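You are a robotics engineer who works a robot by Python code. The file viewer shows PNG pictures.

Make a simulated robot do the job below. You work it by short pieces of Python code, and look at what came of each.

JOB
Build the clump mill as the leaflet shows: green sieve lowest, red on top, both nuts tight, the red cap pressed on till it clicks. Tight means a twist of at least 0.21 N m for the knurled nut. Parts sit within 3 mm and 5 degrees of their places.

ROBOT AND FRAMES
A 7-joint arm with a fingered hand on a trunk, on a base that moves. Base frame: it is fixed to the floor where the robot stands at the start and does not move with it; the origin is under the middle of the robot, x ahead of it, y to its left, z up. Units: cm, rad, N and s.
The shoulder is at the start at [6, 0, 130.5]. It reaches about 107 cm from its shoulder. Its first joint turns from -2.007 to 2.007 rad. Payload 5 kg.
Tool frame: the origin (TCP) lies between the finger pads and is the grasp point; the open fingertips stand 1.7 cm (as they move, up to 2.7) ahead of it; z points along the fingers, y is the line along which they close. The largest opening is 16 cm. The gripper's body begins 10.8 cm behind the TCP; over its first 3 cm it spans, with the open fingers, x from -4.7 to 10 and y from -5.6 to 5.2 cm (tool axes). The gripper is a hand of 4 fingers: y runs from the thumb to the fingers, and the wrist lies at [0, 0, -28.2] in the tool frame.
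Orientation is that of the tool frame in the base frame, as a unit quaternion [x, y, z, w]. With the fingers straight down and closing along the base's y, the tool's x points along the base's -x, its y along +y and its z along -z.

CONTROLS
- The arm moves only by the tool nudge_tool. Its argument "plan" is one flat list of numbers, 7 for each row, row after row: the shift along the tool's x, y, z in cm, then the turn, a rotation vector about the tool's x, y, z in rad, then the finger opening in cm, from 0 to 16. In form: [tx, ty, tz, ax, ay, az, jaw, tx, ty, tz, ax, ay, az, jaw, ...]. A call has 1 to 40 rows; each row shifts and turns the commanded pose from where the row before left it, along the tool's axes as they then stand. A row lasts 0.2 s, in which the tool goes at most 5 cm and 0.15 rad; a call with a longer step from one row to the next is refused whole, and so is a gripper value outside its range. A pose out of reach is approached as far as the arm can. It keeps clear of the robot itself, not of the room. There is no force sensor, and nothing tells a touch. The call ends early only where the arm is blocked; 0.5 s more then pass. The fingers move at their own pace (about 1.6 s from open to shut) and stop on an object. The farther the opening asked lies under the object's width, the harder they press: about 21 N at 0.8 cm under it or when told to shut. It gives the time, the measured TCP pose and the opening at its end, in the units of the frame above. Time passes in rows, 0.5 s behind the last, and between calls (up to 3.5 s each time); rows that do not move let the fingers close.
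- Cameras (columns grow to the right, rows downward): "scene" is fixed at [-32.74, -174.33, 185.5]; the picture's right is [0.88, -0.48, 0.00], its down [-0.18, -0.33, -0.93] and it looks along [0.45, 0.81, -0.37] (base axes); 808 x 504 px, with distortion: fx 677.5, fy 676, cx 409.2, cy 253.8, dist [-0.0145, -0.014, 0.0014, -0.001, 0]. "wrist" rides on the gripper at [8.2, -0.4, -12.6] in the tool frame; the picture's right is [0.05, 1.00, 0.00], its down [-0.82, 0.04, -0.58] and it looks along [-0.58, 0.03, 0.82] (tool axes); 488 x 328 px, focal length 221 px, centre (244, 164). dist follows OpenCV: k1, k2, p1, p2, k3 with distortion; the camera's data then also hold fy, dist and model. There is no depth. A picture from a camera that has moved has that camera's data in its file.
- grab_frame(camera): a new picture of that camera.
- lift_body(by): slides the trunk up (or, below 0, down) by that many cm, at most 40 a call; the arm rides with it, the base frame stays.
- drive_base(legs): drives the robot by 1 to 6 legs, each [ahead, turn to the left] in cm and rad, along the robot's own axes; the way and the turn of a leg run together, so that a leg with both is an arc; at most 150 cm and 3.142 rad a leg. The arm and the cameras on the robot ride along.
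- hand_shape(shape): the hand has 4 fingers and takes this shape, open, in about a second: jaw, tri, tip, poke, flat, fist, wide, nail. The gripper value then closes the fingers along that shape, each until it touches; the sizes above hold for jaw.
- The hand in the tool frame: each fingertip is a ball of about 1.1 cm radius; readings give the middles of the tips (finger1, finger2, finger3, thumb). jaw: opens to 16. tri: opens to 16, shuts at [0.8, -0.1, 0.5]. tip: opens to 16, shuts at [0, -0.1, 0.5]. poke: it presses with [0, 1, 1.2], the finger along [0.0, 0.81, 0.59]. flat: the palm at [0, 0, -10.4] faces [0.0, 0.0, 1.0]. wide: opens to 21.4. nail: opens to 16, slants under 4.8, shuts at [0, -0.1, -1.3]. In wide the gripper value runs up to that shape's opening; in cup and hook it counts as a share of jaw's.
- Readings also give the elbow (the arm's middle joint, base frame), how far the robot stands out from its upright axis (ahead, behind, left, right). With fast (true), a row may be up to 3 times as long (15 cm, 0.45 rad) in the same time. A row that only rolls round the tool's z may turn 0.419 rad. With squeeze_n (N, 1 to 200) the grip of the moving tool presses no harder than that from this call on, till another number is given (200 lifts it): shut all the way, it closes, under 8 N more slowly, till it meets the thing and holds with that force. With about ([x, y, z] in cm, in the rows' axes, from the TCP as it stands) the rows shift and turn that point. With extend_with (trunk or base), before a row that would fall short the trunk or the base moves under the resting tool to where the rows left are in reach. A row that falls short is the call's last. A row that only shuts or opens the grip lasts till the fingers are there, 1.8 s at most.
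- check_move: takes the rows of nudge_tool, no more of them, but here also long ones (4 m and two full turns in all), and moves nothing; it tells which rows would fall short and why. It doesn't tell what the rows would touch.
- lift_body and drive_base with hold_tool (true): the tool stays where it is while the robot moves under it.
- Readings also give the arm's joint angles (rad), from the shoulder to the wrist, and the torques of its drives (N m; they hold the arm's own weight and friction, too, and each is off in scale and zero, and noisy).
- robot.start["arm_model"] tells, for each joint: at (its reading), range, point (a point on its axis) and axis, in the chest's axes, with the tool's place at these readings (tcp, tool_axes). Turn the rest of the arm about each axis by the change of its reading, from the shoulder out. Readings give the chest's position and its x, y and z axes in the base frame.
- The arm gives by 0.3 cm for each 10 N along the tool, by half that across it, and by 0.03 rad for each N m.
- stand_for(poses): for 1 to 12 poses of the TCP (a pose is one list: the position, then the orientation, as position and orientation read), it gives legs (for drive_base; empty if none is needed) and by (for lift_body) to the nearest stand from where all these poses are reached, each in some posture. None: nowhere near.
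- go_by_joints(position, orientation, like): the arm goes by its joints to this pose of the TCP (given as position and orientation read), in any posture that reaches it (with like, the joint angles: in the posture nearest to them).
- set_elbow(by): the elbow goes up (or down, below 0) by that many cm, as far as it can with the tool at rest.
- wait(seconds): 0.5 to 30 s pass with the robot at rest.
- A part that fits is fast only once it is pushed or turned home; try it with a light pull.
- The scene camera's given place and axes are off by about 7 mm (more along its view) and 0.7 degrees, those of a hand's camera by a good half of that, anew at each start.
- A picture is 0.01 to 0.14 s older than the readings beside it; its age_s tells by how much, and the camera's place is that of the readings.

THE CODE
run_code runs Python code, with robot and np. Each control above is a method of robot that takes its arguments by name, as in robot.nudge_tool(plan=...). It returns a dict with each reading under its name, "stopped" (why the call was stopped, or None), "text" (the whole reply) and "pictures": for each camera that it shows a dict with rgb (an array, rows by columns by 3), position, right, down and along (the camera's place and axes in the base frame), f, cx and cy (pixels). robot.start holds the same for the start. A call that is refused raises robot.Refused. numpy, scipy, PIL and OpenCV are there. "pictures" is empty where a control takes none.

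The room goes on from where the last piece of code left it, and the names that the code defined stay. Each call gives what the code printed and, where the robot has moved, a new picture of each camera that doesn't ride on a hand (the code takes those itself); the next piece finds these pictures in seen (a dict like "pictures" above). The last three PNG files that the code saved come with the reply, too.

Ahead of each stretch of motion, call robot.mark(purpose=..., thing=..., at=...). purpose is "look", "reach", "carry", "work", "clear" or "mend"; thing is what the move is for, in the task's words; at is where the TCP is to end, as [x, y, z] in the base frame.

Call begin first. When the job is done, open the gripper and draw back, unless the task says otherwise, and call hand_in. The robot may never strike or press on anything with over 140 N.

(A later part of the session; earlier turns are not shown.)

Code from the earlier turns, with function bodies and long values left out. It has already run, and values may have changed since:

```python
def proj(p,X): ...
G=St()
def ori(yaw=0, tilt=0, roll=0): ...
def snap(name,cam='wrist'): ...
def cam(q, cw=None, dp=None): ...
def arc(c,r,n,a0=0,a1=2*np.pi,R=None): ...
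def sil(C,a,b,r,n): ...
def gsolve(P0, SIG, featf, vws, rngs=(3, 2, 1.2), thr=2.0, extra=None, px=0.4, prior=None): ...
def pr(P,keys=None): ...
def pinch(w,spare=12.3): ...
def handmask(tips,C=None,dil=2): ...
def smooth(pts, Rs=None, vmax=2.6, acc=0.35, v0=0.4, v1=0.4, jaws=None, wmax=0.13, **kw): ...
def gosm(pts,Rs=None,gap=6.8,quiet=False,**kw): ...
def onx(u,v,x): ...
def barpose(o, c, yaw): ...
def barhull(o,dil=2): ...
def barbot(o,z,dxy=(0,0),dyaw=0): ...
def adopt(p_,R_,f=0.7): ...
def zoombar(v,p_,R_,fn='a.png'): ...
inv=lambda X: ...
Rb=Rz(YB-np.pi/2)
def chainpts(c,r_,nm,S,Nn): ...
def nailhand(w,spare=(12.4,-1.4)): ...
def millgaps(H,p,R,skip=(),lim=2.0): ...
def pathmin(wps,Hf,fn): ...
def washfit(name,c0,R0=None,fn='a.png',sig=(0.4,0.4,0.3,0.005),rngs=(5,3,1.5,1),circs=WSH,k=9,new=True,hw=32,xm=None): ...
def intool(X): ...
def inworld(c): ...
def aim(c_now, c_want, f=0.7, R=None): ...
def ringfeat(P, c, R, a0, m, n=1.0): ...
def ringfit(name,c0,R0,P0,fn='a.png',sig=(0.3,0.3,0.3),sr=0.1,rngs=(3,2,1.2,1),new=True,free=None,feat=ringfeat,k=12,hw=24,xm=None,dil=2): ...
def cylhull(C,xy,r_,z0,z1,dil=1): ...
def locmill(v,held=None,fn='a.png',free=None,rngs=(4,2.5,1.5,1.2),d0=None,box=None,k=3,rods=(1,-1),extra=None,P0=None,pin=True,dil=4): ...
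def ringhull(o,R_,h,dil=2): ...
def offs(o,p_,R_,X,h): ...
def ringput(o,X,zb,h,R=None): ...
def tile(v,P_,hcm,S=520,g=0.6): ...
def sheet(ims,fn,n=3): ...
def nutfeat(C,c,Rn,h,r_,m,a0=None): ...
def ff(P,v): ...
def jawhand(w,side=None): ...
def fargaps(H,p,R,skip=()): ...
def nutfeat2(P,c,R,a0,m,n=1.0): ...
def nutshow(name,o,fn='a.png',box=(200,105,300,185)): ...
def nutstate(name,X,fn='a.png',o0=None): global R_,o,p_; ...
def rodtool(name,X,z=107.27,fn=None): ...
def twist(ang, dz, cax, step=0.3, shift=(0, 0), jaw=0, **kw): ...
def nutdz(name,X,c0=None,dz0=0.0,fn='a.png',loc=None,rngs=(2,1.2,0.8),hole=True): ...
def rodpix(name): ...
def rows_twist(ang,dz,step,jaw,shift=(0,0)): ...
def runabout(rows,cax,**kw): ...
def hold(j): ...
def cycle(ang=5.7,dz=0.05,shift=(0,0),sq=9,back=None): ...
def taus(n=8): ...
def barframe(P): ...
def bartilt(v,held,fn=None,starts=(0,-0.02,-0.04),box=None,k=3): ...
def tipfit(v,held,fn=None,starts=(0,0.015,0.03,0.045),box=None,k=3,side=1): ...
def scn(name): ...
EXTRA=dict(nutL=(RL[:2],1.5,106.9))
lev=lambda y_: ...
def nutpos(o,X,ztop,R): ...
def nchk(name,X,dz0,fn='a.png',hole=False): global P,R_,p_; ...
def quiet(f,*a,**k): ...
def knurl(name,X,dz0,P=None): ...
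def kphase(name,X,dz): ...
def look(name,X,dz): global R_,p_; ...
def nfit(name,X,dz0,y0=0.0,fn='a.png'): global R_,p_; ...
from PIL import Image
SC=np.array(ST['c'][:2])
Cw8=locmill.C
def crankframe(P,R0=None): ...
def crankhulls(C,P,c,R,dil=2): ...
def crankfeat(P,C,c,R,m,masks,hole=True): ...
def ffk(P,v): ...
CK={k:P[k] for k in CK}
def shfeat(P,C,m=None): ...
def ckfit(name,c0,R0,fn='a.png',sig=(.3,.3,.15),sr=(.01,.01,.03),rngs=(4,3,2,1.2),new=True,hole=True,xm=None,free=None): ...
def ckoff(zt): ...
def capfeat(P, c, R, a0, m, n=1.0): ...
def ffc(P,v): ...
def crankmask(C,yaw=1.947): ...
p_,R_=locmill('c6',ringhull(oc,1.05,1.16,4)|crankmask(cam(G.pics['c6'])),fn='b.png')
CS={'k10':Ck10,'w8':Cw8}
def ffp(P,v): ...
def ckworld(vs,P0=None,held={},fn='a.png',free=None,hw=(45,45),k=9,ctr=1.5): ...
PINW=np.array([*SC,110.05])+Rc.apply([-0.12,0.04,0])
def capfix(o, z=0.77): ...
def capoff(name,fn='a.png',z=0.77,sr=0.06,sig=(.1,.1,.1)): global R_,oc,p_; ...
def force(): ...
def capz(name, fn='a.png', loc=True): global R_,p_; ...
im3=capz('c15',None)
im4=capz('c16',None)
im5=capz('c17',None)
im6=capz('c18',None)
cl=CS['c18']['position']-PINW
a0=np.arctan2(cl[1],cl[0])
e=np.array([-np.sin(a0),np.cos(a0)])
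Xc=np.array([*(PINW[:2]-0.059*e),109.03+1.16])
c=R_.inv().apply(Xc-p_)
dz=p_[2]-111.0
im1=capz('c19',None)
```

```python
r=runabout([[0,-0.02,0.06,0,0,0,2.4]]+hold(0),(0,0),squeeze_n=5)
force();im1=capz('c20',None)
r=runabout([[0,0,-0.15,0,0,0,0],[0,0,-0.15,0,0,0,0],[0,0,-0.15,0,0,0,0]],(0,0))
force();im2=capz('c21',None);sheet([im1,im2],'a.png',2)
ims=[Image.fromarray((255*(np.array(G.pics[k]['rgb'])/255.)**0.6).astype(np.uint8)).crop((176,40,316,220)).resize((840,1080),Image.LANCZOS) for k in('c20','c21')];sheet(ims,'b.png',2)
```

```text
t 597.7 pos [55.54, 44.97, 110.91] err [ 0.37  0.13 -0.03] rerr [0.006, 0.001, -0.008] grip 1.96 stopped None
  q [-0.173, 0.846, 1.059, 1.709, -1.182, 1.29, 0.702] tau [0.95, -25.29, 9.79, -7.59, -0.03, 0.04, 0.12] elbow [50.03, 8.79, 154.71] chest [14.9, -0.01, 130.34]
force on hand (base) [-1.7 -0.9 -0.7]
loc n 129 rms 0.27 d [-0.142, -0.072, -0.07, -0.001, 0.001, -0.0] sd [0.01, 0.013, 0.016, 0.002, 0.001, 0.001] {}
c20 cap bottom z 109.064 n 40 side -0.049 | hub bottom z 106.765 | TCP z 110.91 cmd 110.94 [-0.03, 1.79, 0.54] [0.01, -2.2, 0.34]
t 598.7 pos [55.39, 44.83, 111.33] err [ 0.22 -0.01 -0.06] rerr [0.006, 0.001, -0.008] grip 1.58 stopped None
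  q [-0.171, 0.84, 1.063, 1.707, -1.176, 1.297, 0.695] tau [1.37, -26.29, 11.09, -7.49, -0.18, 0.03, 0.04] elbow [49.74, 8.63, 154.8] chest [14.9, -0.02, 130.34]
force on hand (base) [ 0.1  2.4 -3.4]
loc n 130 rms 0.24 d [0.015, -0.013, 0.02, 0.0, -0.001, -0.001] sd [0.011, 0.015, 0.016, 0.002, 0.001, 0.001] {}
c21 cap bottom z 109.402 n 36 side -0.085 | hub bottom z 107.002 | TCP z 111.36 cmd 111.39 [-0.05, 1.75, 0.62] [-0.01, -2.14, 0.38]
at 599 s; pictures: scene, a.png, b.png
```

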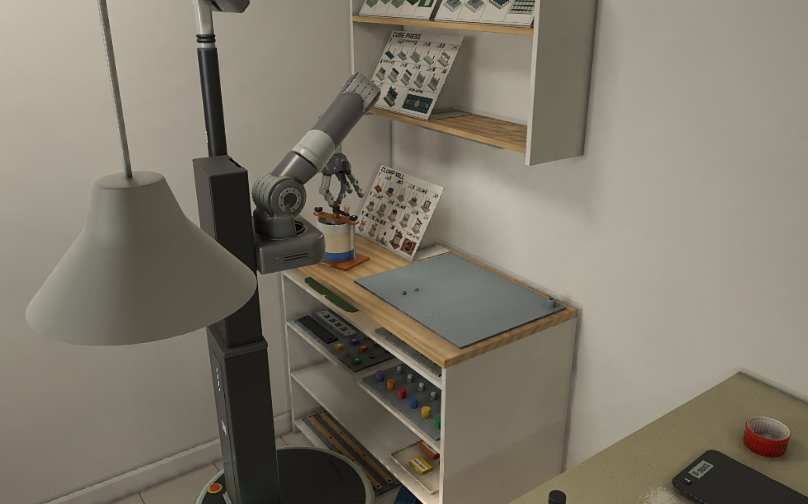

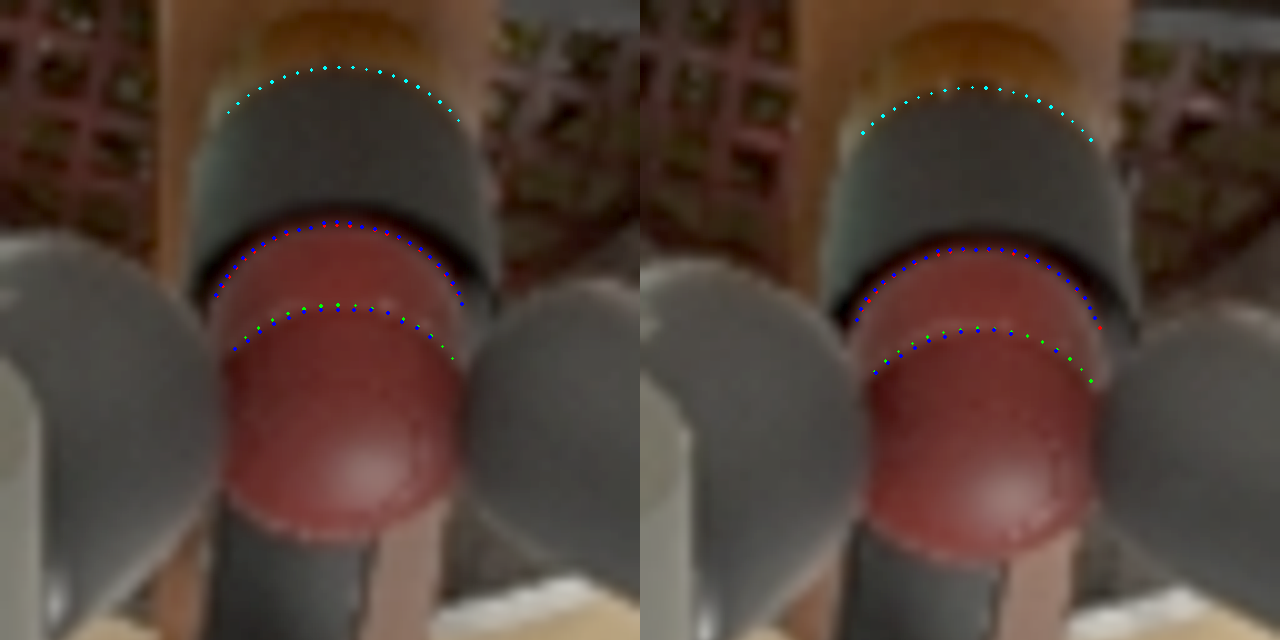

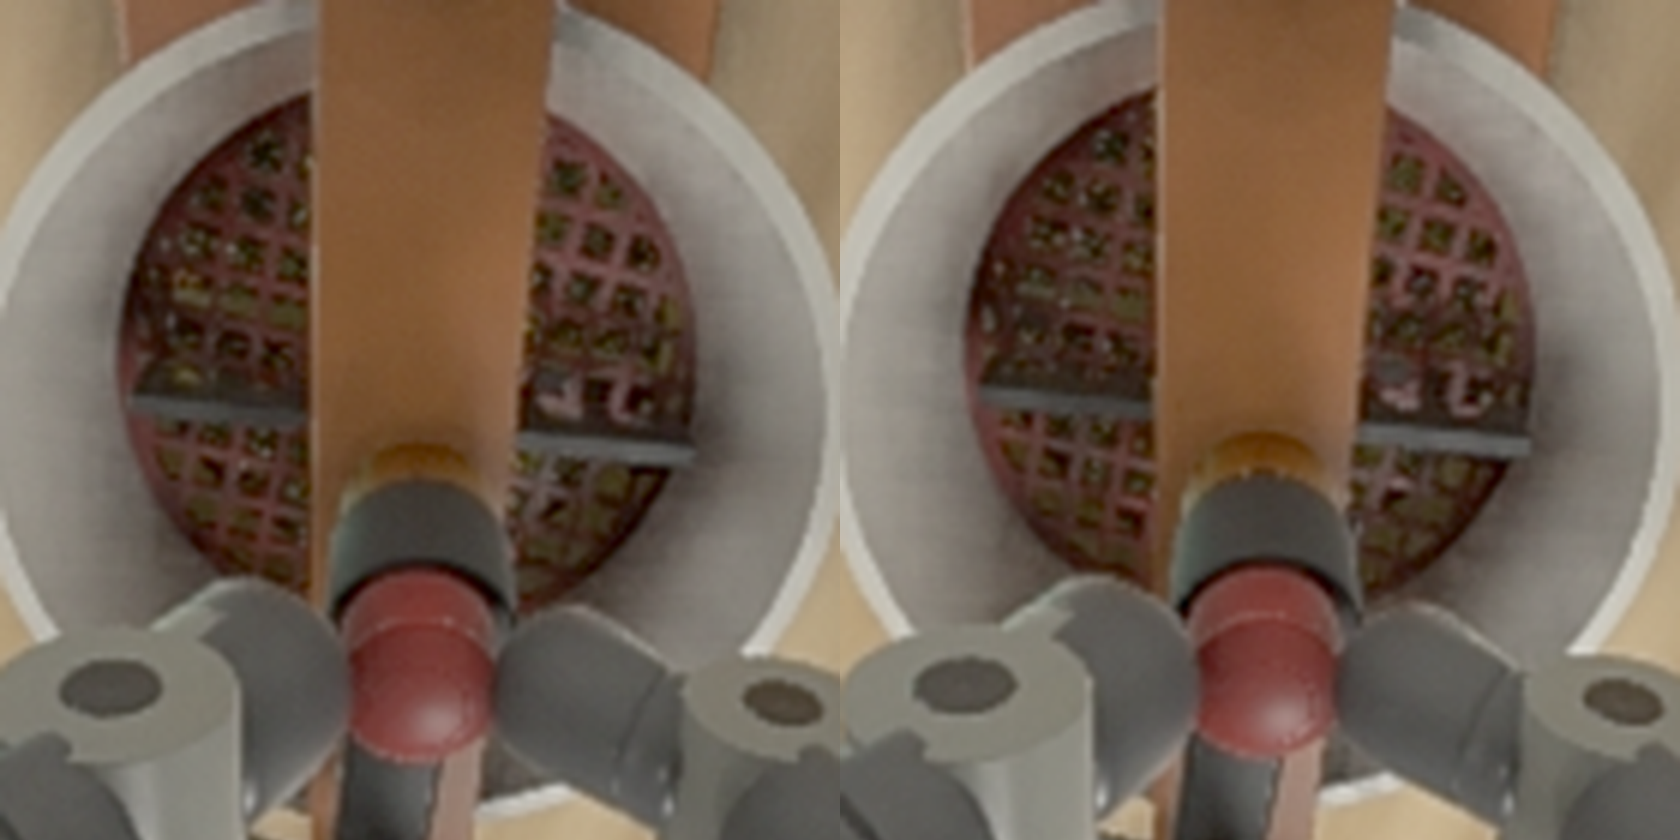

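```python
def rectify(name,z,half=8.0,S=640,C=None,g=0.6):
    # view from above at height z, bar direction up
    import cv2
    C=CS[name] if C is None else C;t=np.linspace(-half,half,S);A,B=np.meshgrid(t,-t)
    X=np.array([55.2,44.87,z])+Rb.apply(np.c_[A.ravel(),B.ravel(),np.zeros(S*S)]);uv=proj(C,X).reshape(S,S,2).astype(np.float32)
    im=cv2.remap((255*(np.array(G.pics[name]['rgb'])/255.)**g).astype(np.uint8),uv[...,0],uv[...,1],cv2.INTER_CUBIC)
    im[S//2,::6]=[0,255,255];im[::6,S//2]=[0,255,255];return Image.fromarray(im)
CS['w8']=Cw8
sheet([rectify('w8',101.4),rectify('c6',101.4),rectify('c20',101.4),rectify('c6',107.5),rectify('c18',107.5),rectify('c20',107.5)],'a.png',3)
for nm in('c12','c18','c20'):
    C=CS[nm];PK,top=ckworld([nm],P0=dict(CK,c=np.array([SC[0]+0.04,SC[1]-0.08,106.78]),rv=np.array([0,0.04,-0.02 if nm=='c12' else -0.07])),held={nm:cylhull(C,PINW[:2],1.1,109,110.8,3)},fn='b.png',ctr=2.5)
```

```text
n 42 rms 0.22 bottom [ 55.26  44.89 107.08] top [55.244, 44.949, 109.298] top off (along to L, across) [0.052, 0.052] axis [-0.008, 0.027, 1.0] yaw 1.946 {'c': array([0.03, 0.04, 0.12]), 'rv': array([0.01, 0.03, 0.  ])}
n 42 rms 0.25 bottom [ 55.37  44.91 106.98] top [55.394, 44.931, 109.198] top off (along to L, across) [-0.029, 0.179] axis [0.013, 0.008, 1.0] yaw 1.926 {'c': array([0.03, 0.04, 0.12]), 'rv': array([0.01, 0.02, 0.  ])}
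n 44 rms 0.25 bottom [ 55.34  44.92 106.97] top [55.376, 44.881, 109.192] top off (along to L, across) [-0.066, 0.141] axis [0.014, -0.02, 1.0] yaw 1.926 {'c': array([0.03, 0.04, 0.11]), 'rv': array([0.01, 0.02, 0.  ])}
at 599 s; pictures: a.png, b.png
```

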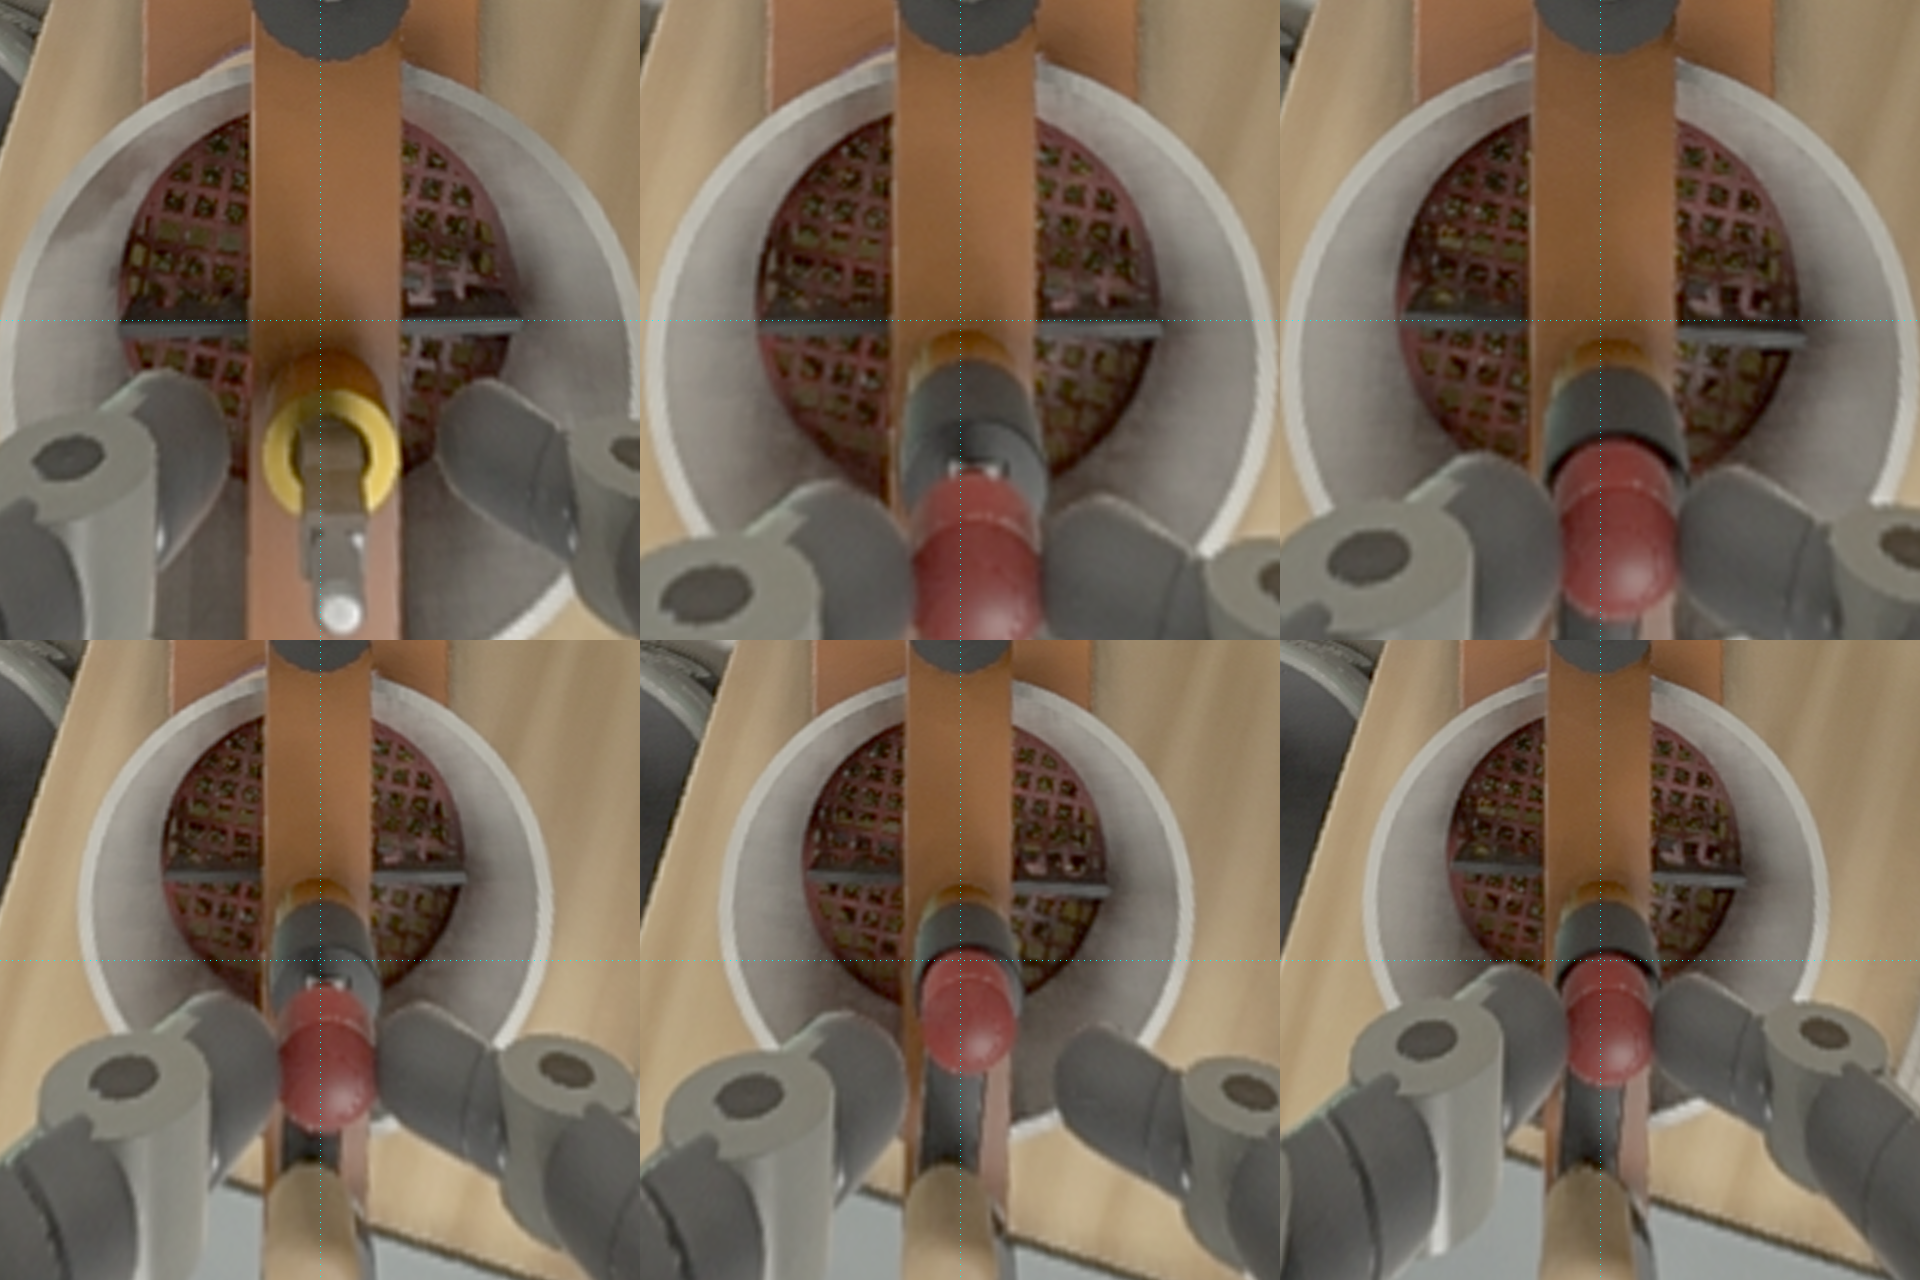

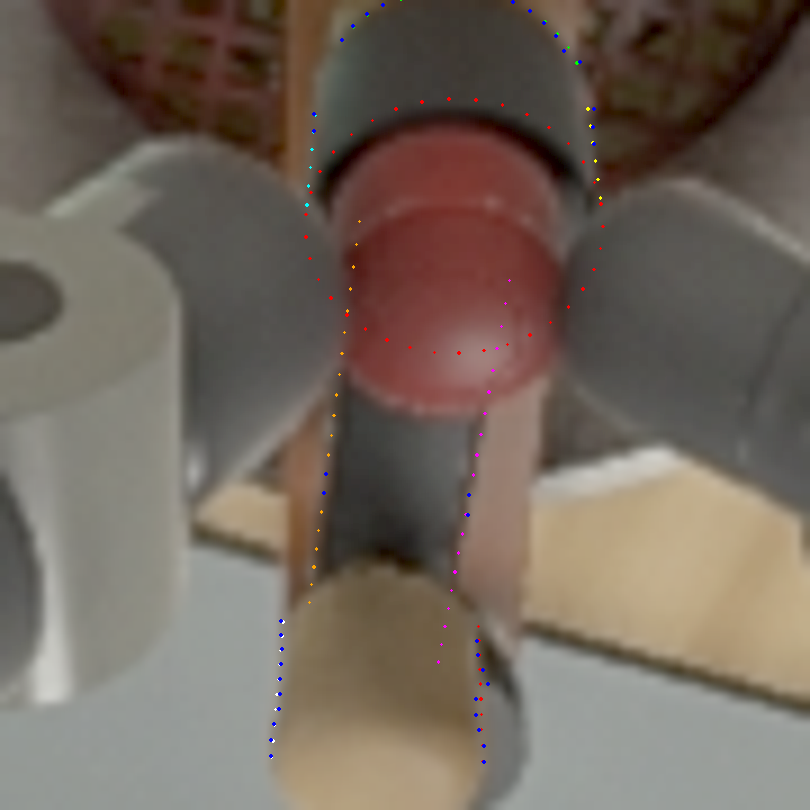

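```python
r=runabout([[0.03,-0.04,0.1,0,0,-0.03,0],[0.03,-0.04,0.15,0,0,-0.035,0],[0,-0.02,0.17,0,0,-0.02,0],[0,0,0.13,0,0,0,0]],(-0.03,-0.03))
force();im3=capz('c22',None)
nm='c22';C=CS[nm];PK,top=ckworld([nm],P0=dict(CK,c=np.array([SC[0]+0.02,SC[1]-0.03,106.78]),rv=np.array([0,0.04,0.02])),held={nm:cylhull(C,PINW[:2],1.1,109,110.8,3)},fn='b.png',ctr=2.5)
sheet([im3,rectify('c22',101.4),rectify('c22',107.5)],'a.png',3)
```

```text
t 599.8 pos [55.25, 44.99, 110.96] err [0.2  0.14 0.12] rerr [0.005, 0.001, -0.012] grip 1.58 stopped None
  q [-0.173, 0.848, 1.065, 1.71, -1.185, 1.292, 0.625] tau [0.09, -25.0, 9.39, -6.36, 0.06, 0.02, 0.12] elbow [49.94, 8.66, 154.75] chest [14.88, -0.03, 130.35]
force on hand (base) [0.7 0.  1.1]
loc n 132 rms 0.23 d [-0.095, -0.095, -0.009, -0.002, -0.0, -0.002] sd [0.009, 0.011, 0.016, 0.001, 0.001, 0.001] {}
c22 cap bottom z 108.838 n 38 side 0.035 | hub bottom z 106.535 | TCP z 110.94 cmd 110.84 [-0.05, 1.75, 0.62] [-0.01, -2.14, 0.38]
n 43 rms 0.31 bottom [ 55.2   44.95 106.99] top [55.224, 44.978, 109.207] top off (along to L, across) [0.086, 0.046] axis [0.01, 0.012, 1.0] yaw 1.986 {'c': array([0.03, 0.04, 0.11]), 'rv': array([0.01, 0.02, 0.  ])}
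at 600 s; pictures: scene, b.png, a.png
```

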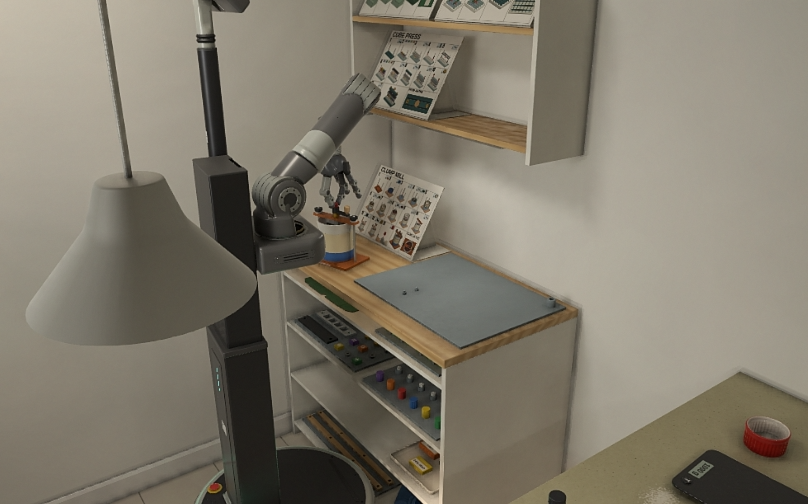

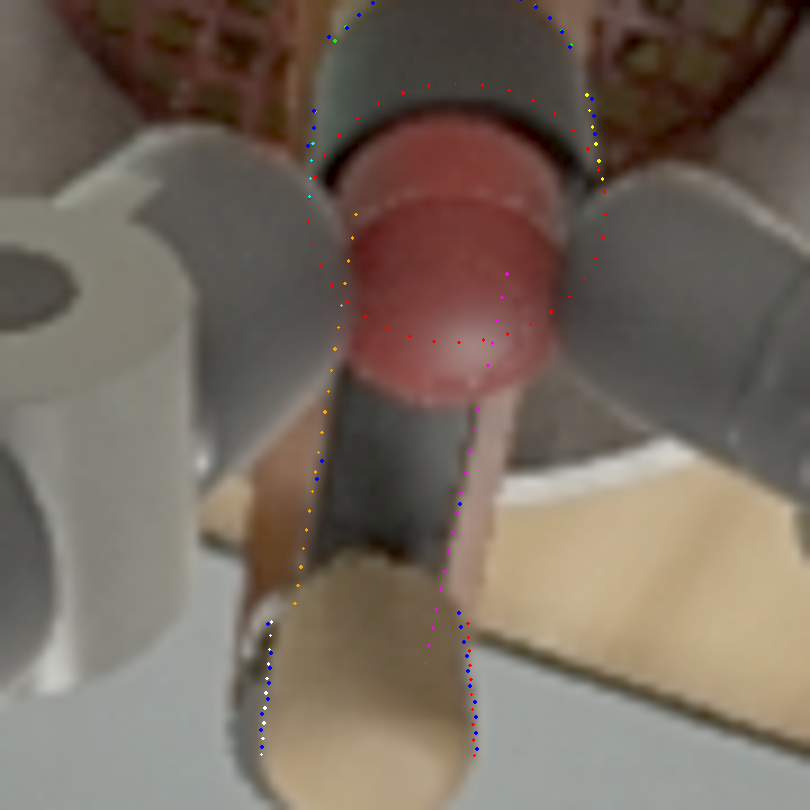

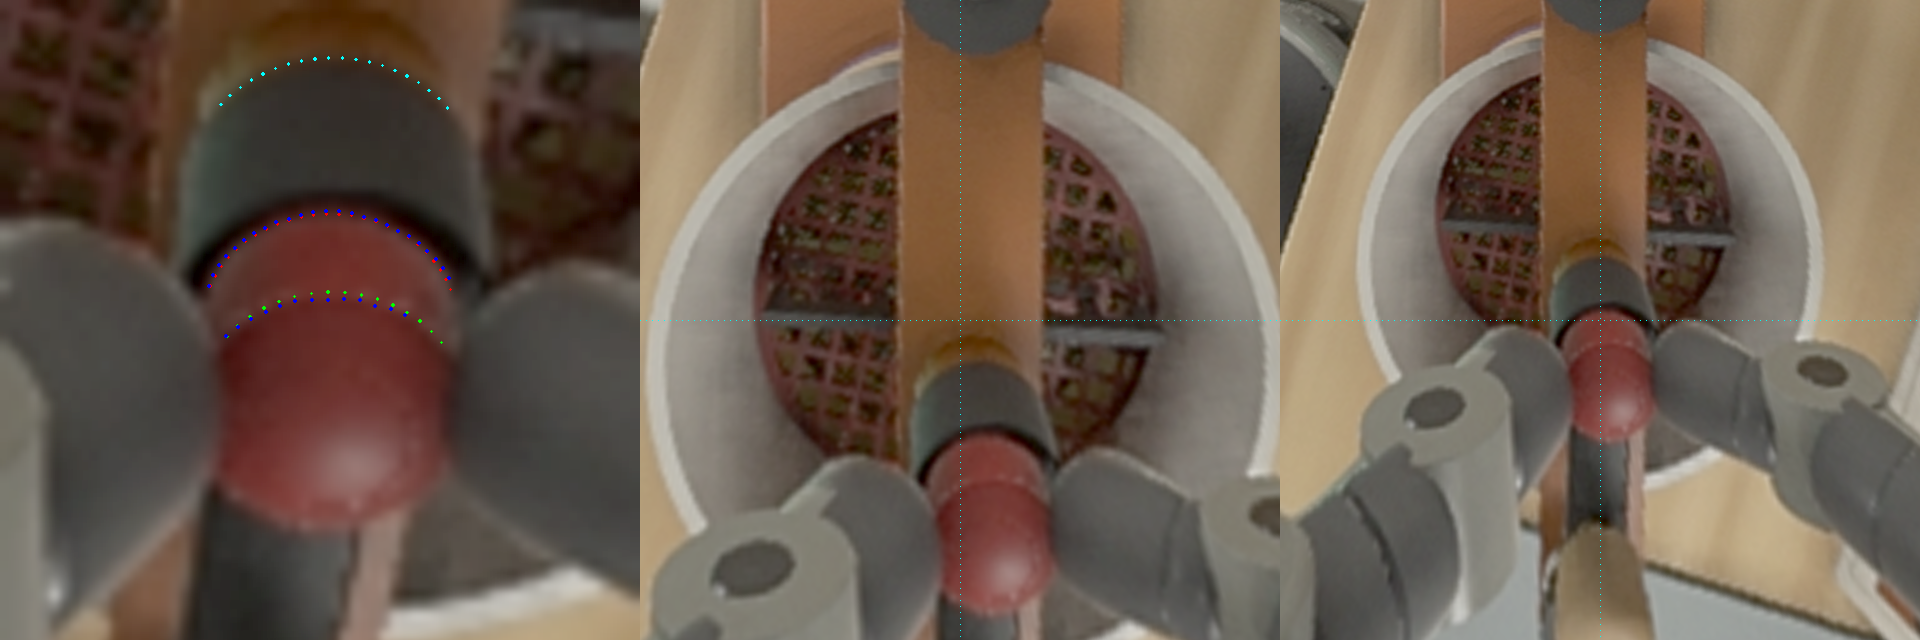

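```python
p0=G.p.copy();YE=0.15;Re=ori(YE)
pE=np.array([*SC,115.0])+Re.apply([15.0,0,0]);print(pE)
pts=[p0+[0,0,4.0],[50.5,44.3,117.0],pE];Rs=[G.R,ori(-0.6),Re];jaws=[4.5,9,15]
j0=G.jaw;G.jaw=3.4;wps=smooth(pts,Rs,vmax=3.0,acc=0.5,jaws=jaws);G.jaw=j0
EXTRA['cap']=(SC,1.05,110.7)
print(pathmin(wps,lambda j:pinch(j),lambda H,p,R:millgaps(H,p,R,lim=4)));print(millgaps(pinch(15),pE,Re,lim=12))
robot.mark(purpose='clear',thing='red cap',at=[float(x) for x in pE])
r=runabout(hold(3.4),(0,0))
im=capz('c23',None)
r=gosm(pts,Rs,vmax=3.0,acc=0.5,jaws=jaws)
q=snap('z1')
Image.fromarray((255*(np.array(q['rgb'])/255.)**0.75).astype(np.uint8)).resize((1464,984),Image.LANCZOS).save('a.png')
p_,R_=locmill('z1',cylhull(cam(q),SC,1.1,109,110.9,3)|crankmask(cam(q),1.99),fn='b.png',box=(174,130,314,300),k=7);CS['z1']=locmill.C
```

```text
[ 40.39  42.64 115.  ]
{'shaft': (0.9, 'f2', 0), 'bush': (3.1, 'f2', 0), 'hub': (1.0, 'f2', 0), 'knob': (3.8, 'th', 0), 'cap': (0.4, 'f2', 0)}
{'nutL': (11.9, 'f3')}
t 601.3 pos [55.2, 44.98, 110.91] err [0.15 0.13 0.07] rerr [0.005, 0.001, -0.012] grip 3.16 stopped None
  q [-0.173, 0.848, 1.063, 1.712, -1.185, 1.292, 0.627] tau [0.86, -25.93, 10.73, -6.94, -0.12, -0.04, 0.06] elbow [50.17, 8.86, 154.68] chest [14.9, -0.01, 130.34]
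loc n 130 rms 0.26 d [-0.11, 0.017, 0.01, -0.0, -0.0, -0.001] sd [0.009, 0.011, 0.016, 0.001, 0.001, 0.001] {}
c23 cap bottom z 108.85 n 40 side 0.049 | hub bottom z 106.523 | TCP z 110.85 cmd 110.84 [-0.04, 2.68, 0.64] [-0.02, -2.83, 0.59]
15 rows, shelf 17.8
t 604.8 pos [40.65, 42.89, 115.11] err [0.26 0.25 0.11] rerr [0.002, 0.0, -0.006] grip 14.82 stopped None
  q [-0.094, 0.77, 1.37, 2.004, -1.229, 1.33, -0.239] tau [0.84, -18.66, 10.73, -6.83, 0.11, 0.07, 0.13] elbow [47.85, 6.8, 157.65] chest [14.88, -0.01, 130.35]
loc n 180 rms 0.24 d [-0.096, -0.108, -0.071, 0.0, -0.001, 0.0] sd [0.024, 0.03, 0.029, 0.001, 0.001, 0.001] {}
at 605 s; pictures: scene, a.png, b.png
```

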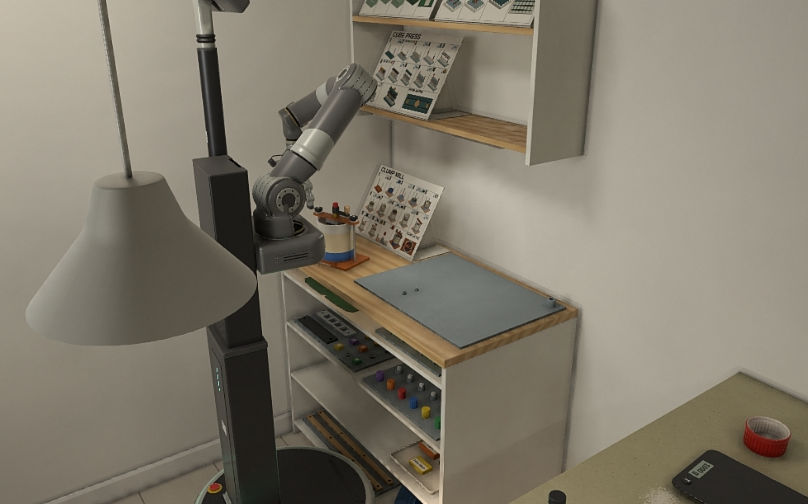

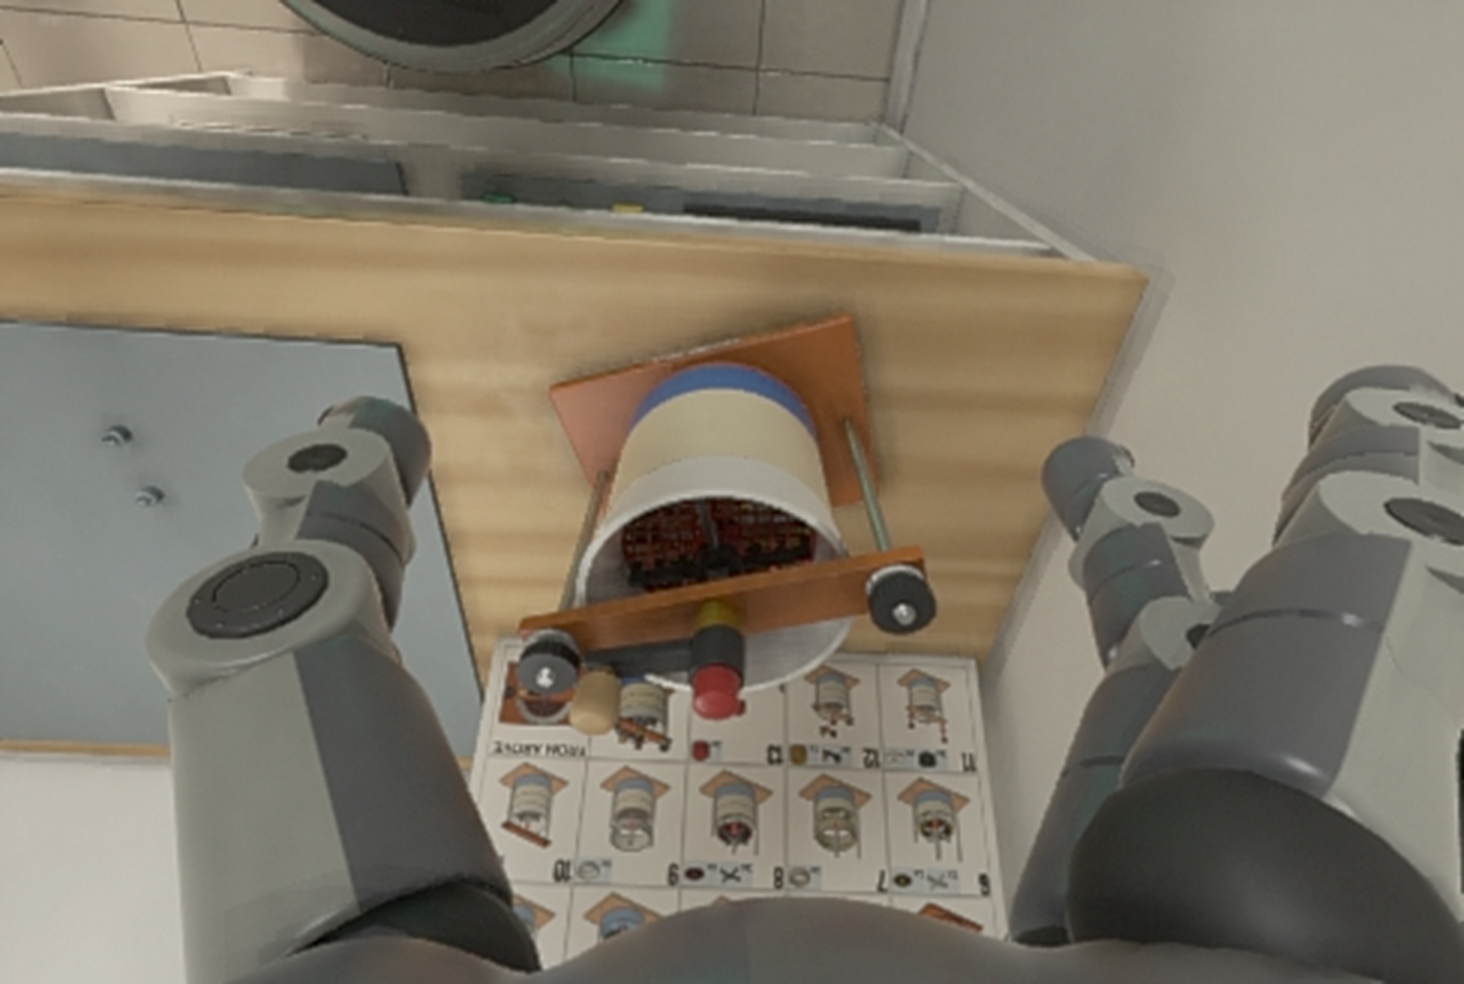

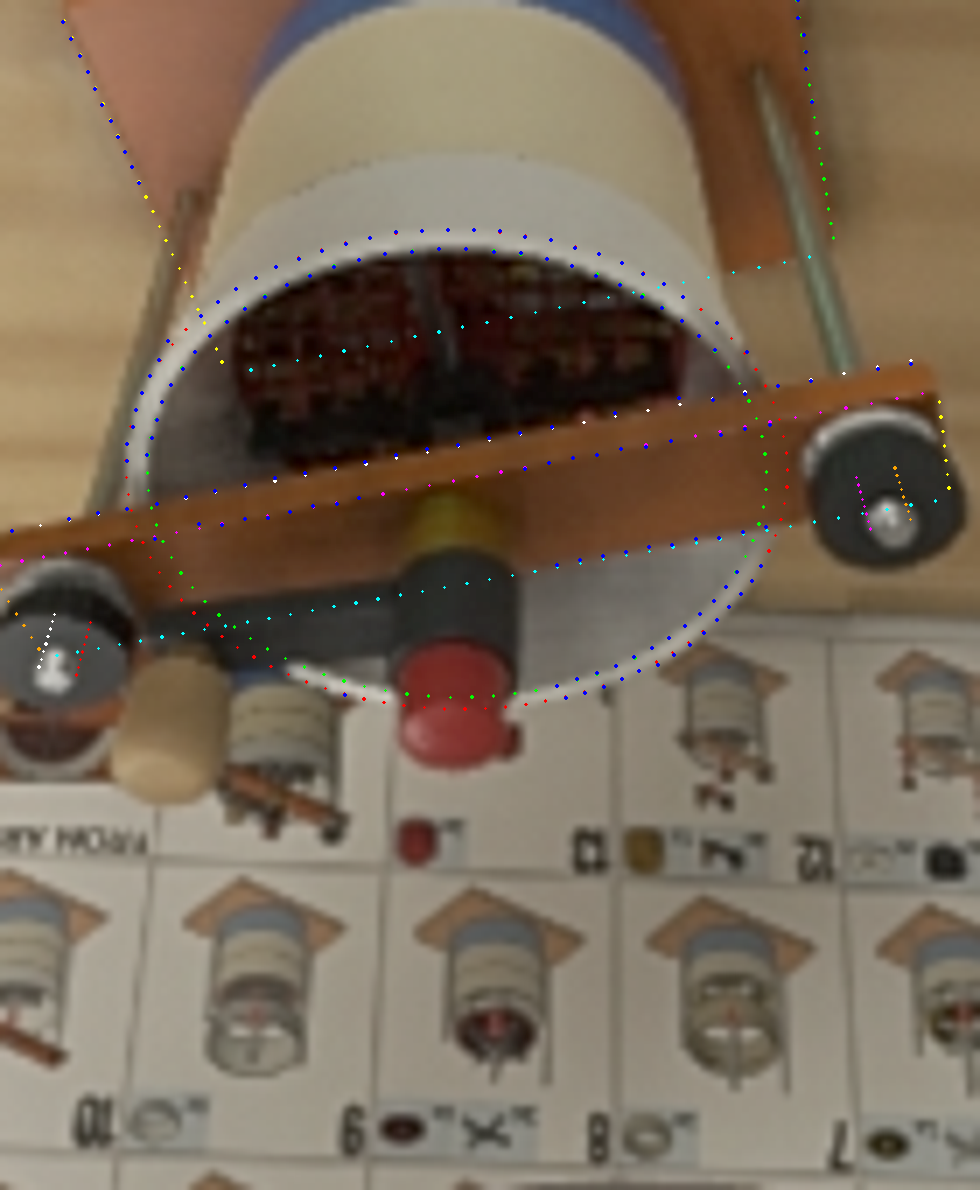

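```python
held={nm:cylhull(CS[nm],SC,1.1,109,110.8,2) for nm in('c23','z1')}
PK,top=ckworld(['c23','z1'],P0=dict(CK,c=np.array([SC[0],SC[1],106.78]),rv=np.array([0,0.03,0.02])),held=held,fn='b.png',ctr=2.5)
def ffc2(P,v):
    C=CS[v];cl=C['position']-P['c'];a0=np.arctan2(cl[1],cl[0]);m=handmask(G.pics[v]['tips'],dil=2)
    return C,[(*arc(P['c'],1.01,22,a0-1.25,a0+1.25),None,m)]+[(a,b,None,m) for a,b in sil(C,P['c']+[0,0,0.2],P['c']+[0,0,1.1],1.01,6)]
P=gsolve(dict(c=np.array([*SC,109.05])),dict(c=np.array([.2,.2,.3])),ffc2,['c23','z1'],rngs=(2,1.5,1.2));pr(P);print(P['_sd'])
a=np.array(robot.start['pictures']['scene']['rgb']).astype(np.uint8);b=np.array(robot.grab_frame(camera='scene')['pictures']['scene']['rgb']).astype(np.uint8)
S=Image.new('RGB',(1616,1008));S.paste(Image.fromarray(a),(0,0));S.paste(Image.fromarray(b),(808,0))
S.paste(Image.fromarray(np.clip(np.abs(a.astype(int)-b.astype(int))*4,0,255).astype(np.uint8)),(0,504))
S.paste(Image.fromarray(b).crop((285,190,405,280)).resize((672,504),Image.LANCZOS),(808,504));S.save('a.png')
```

```text
n 99 rms 0.26 bottom [ 55.25  44.88 106.75] top [55.272, 44.82, 108.964] top off (along to L, across) [-0.077, 0.021] axis [0.01, -0.028, 1.0] yaw 1.994 {'c': array([0.02, 0.01, 0.03]), 'rv': array([0.01, 0.01, 0.  ])}
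n 61 rms 0.13 {'c': [55.219, 44.803, 108.945]}
{'c': array([0.01, 0.01, 0.02])}
at 605 s; pictures: b.png, a.png
```

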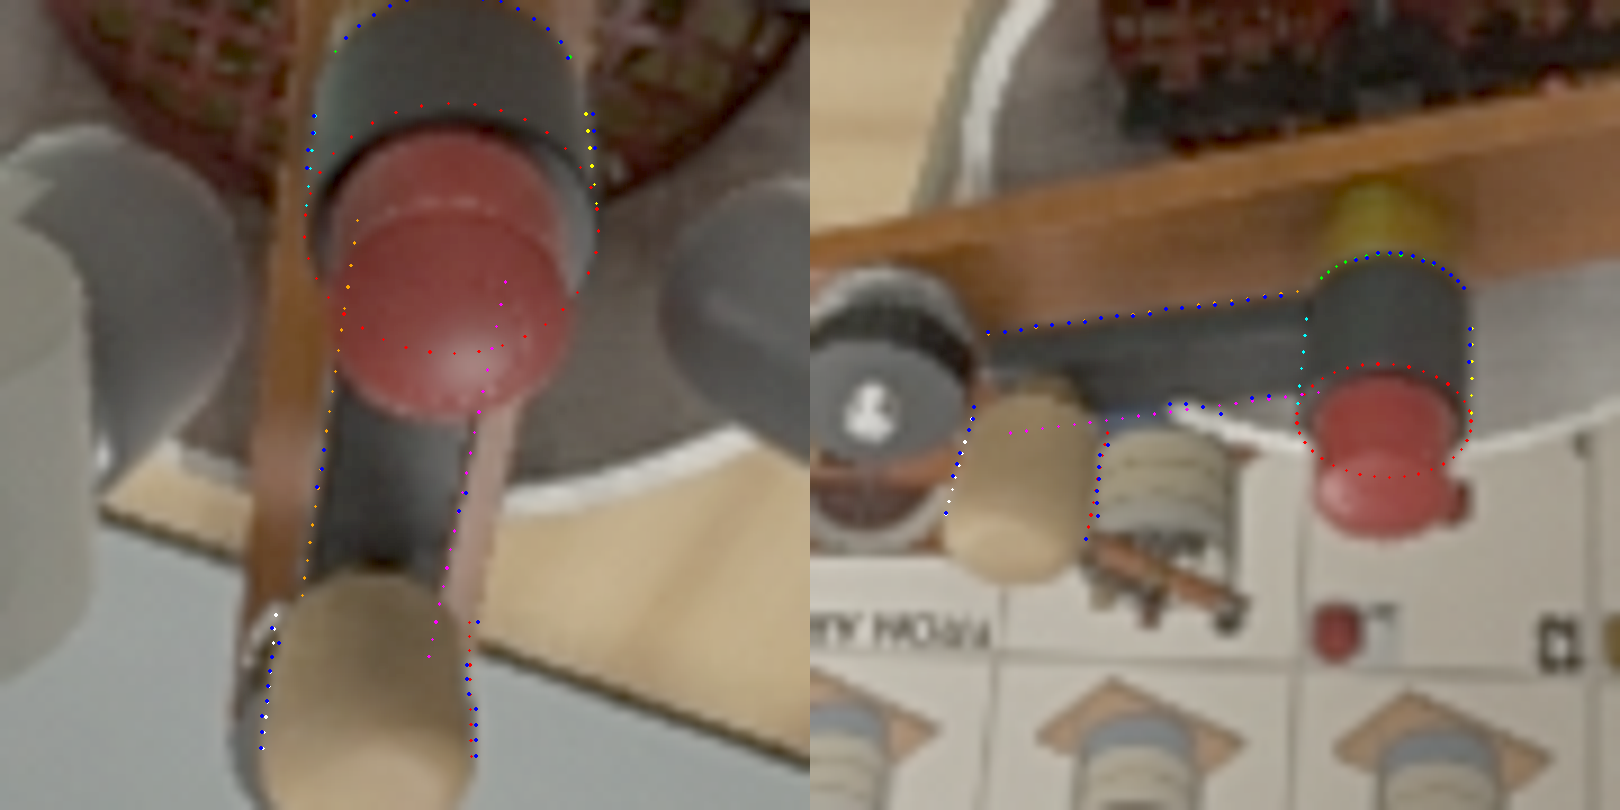

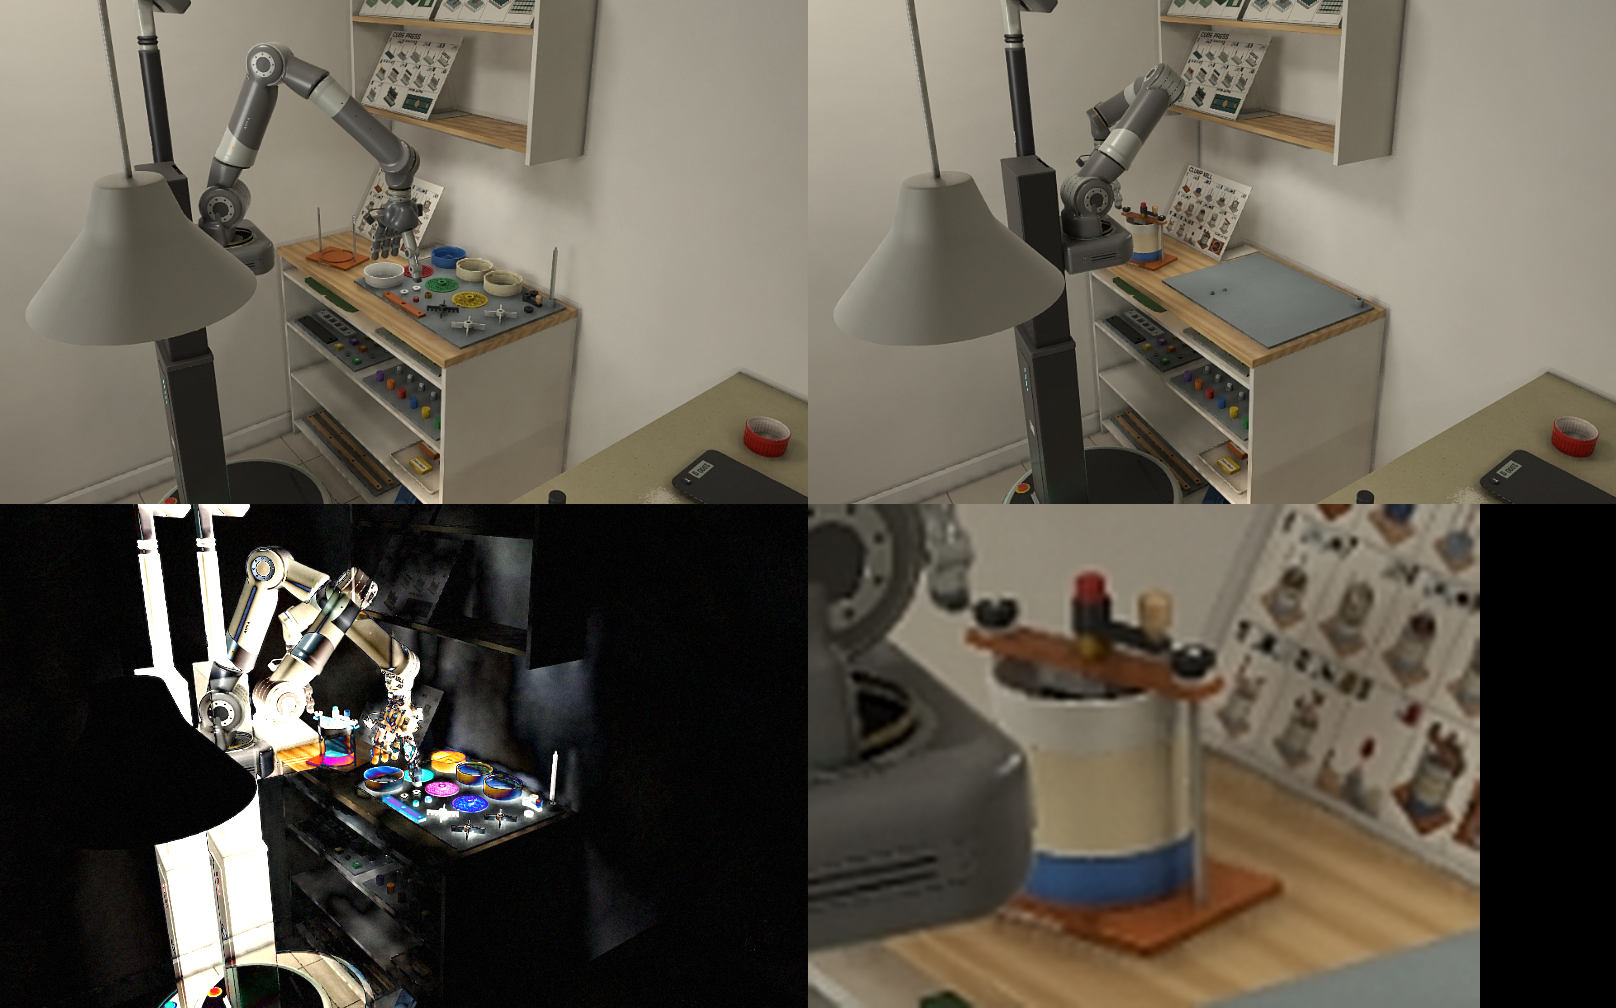

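Request:
hand_in()

```text
Handed in.
```

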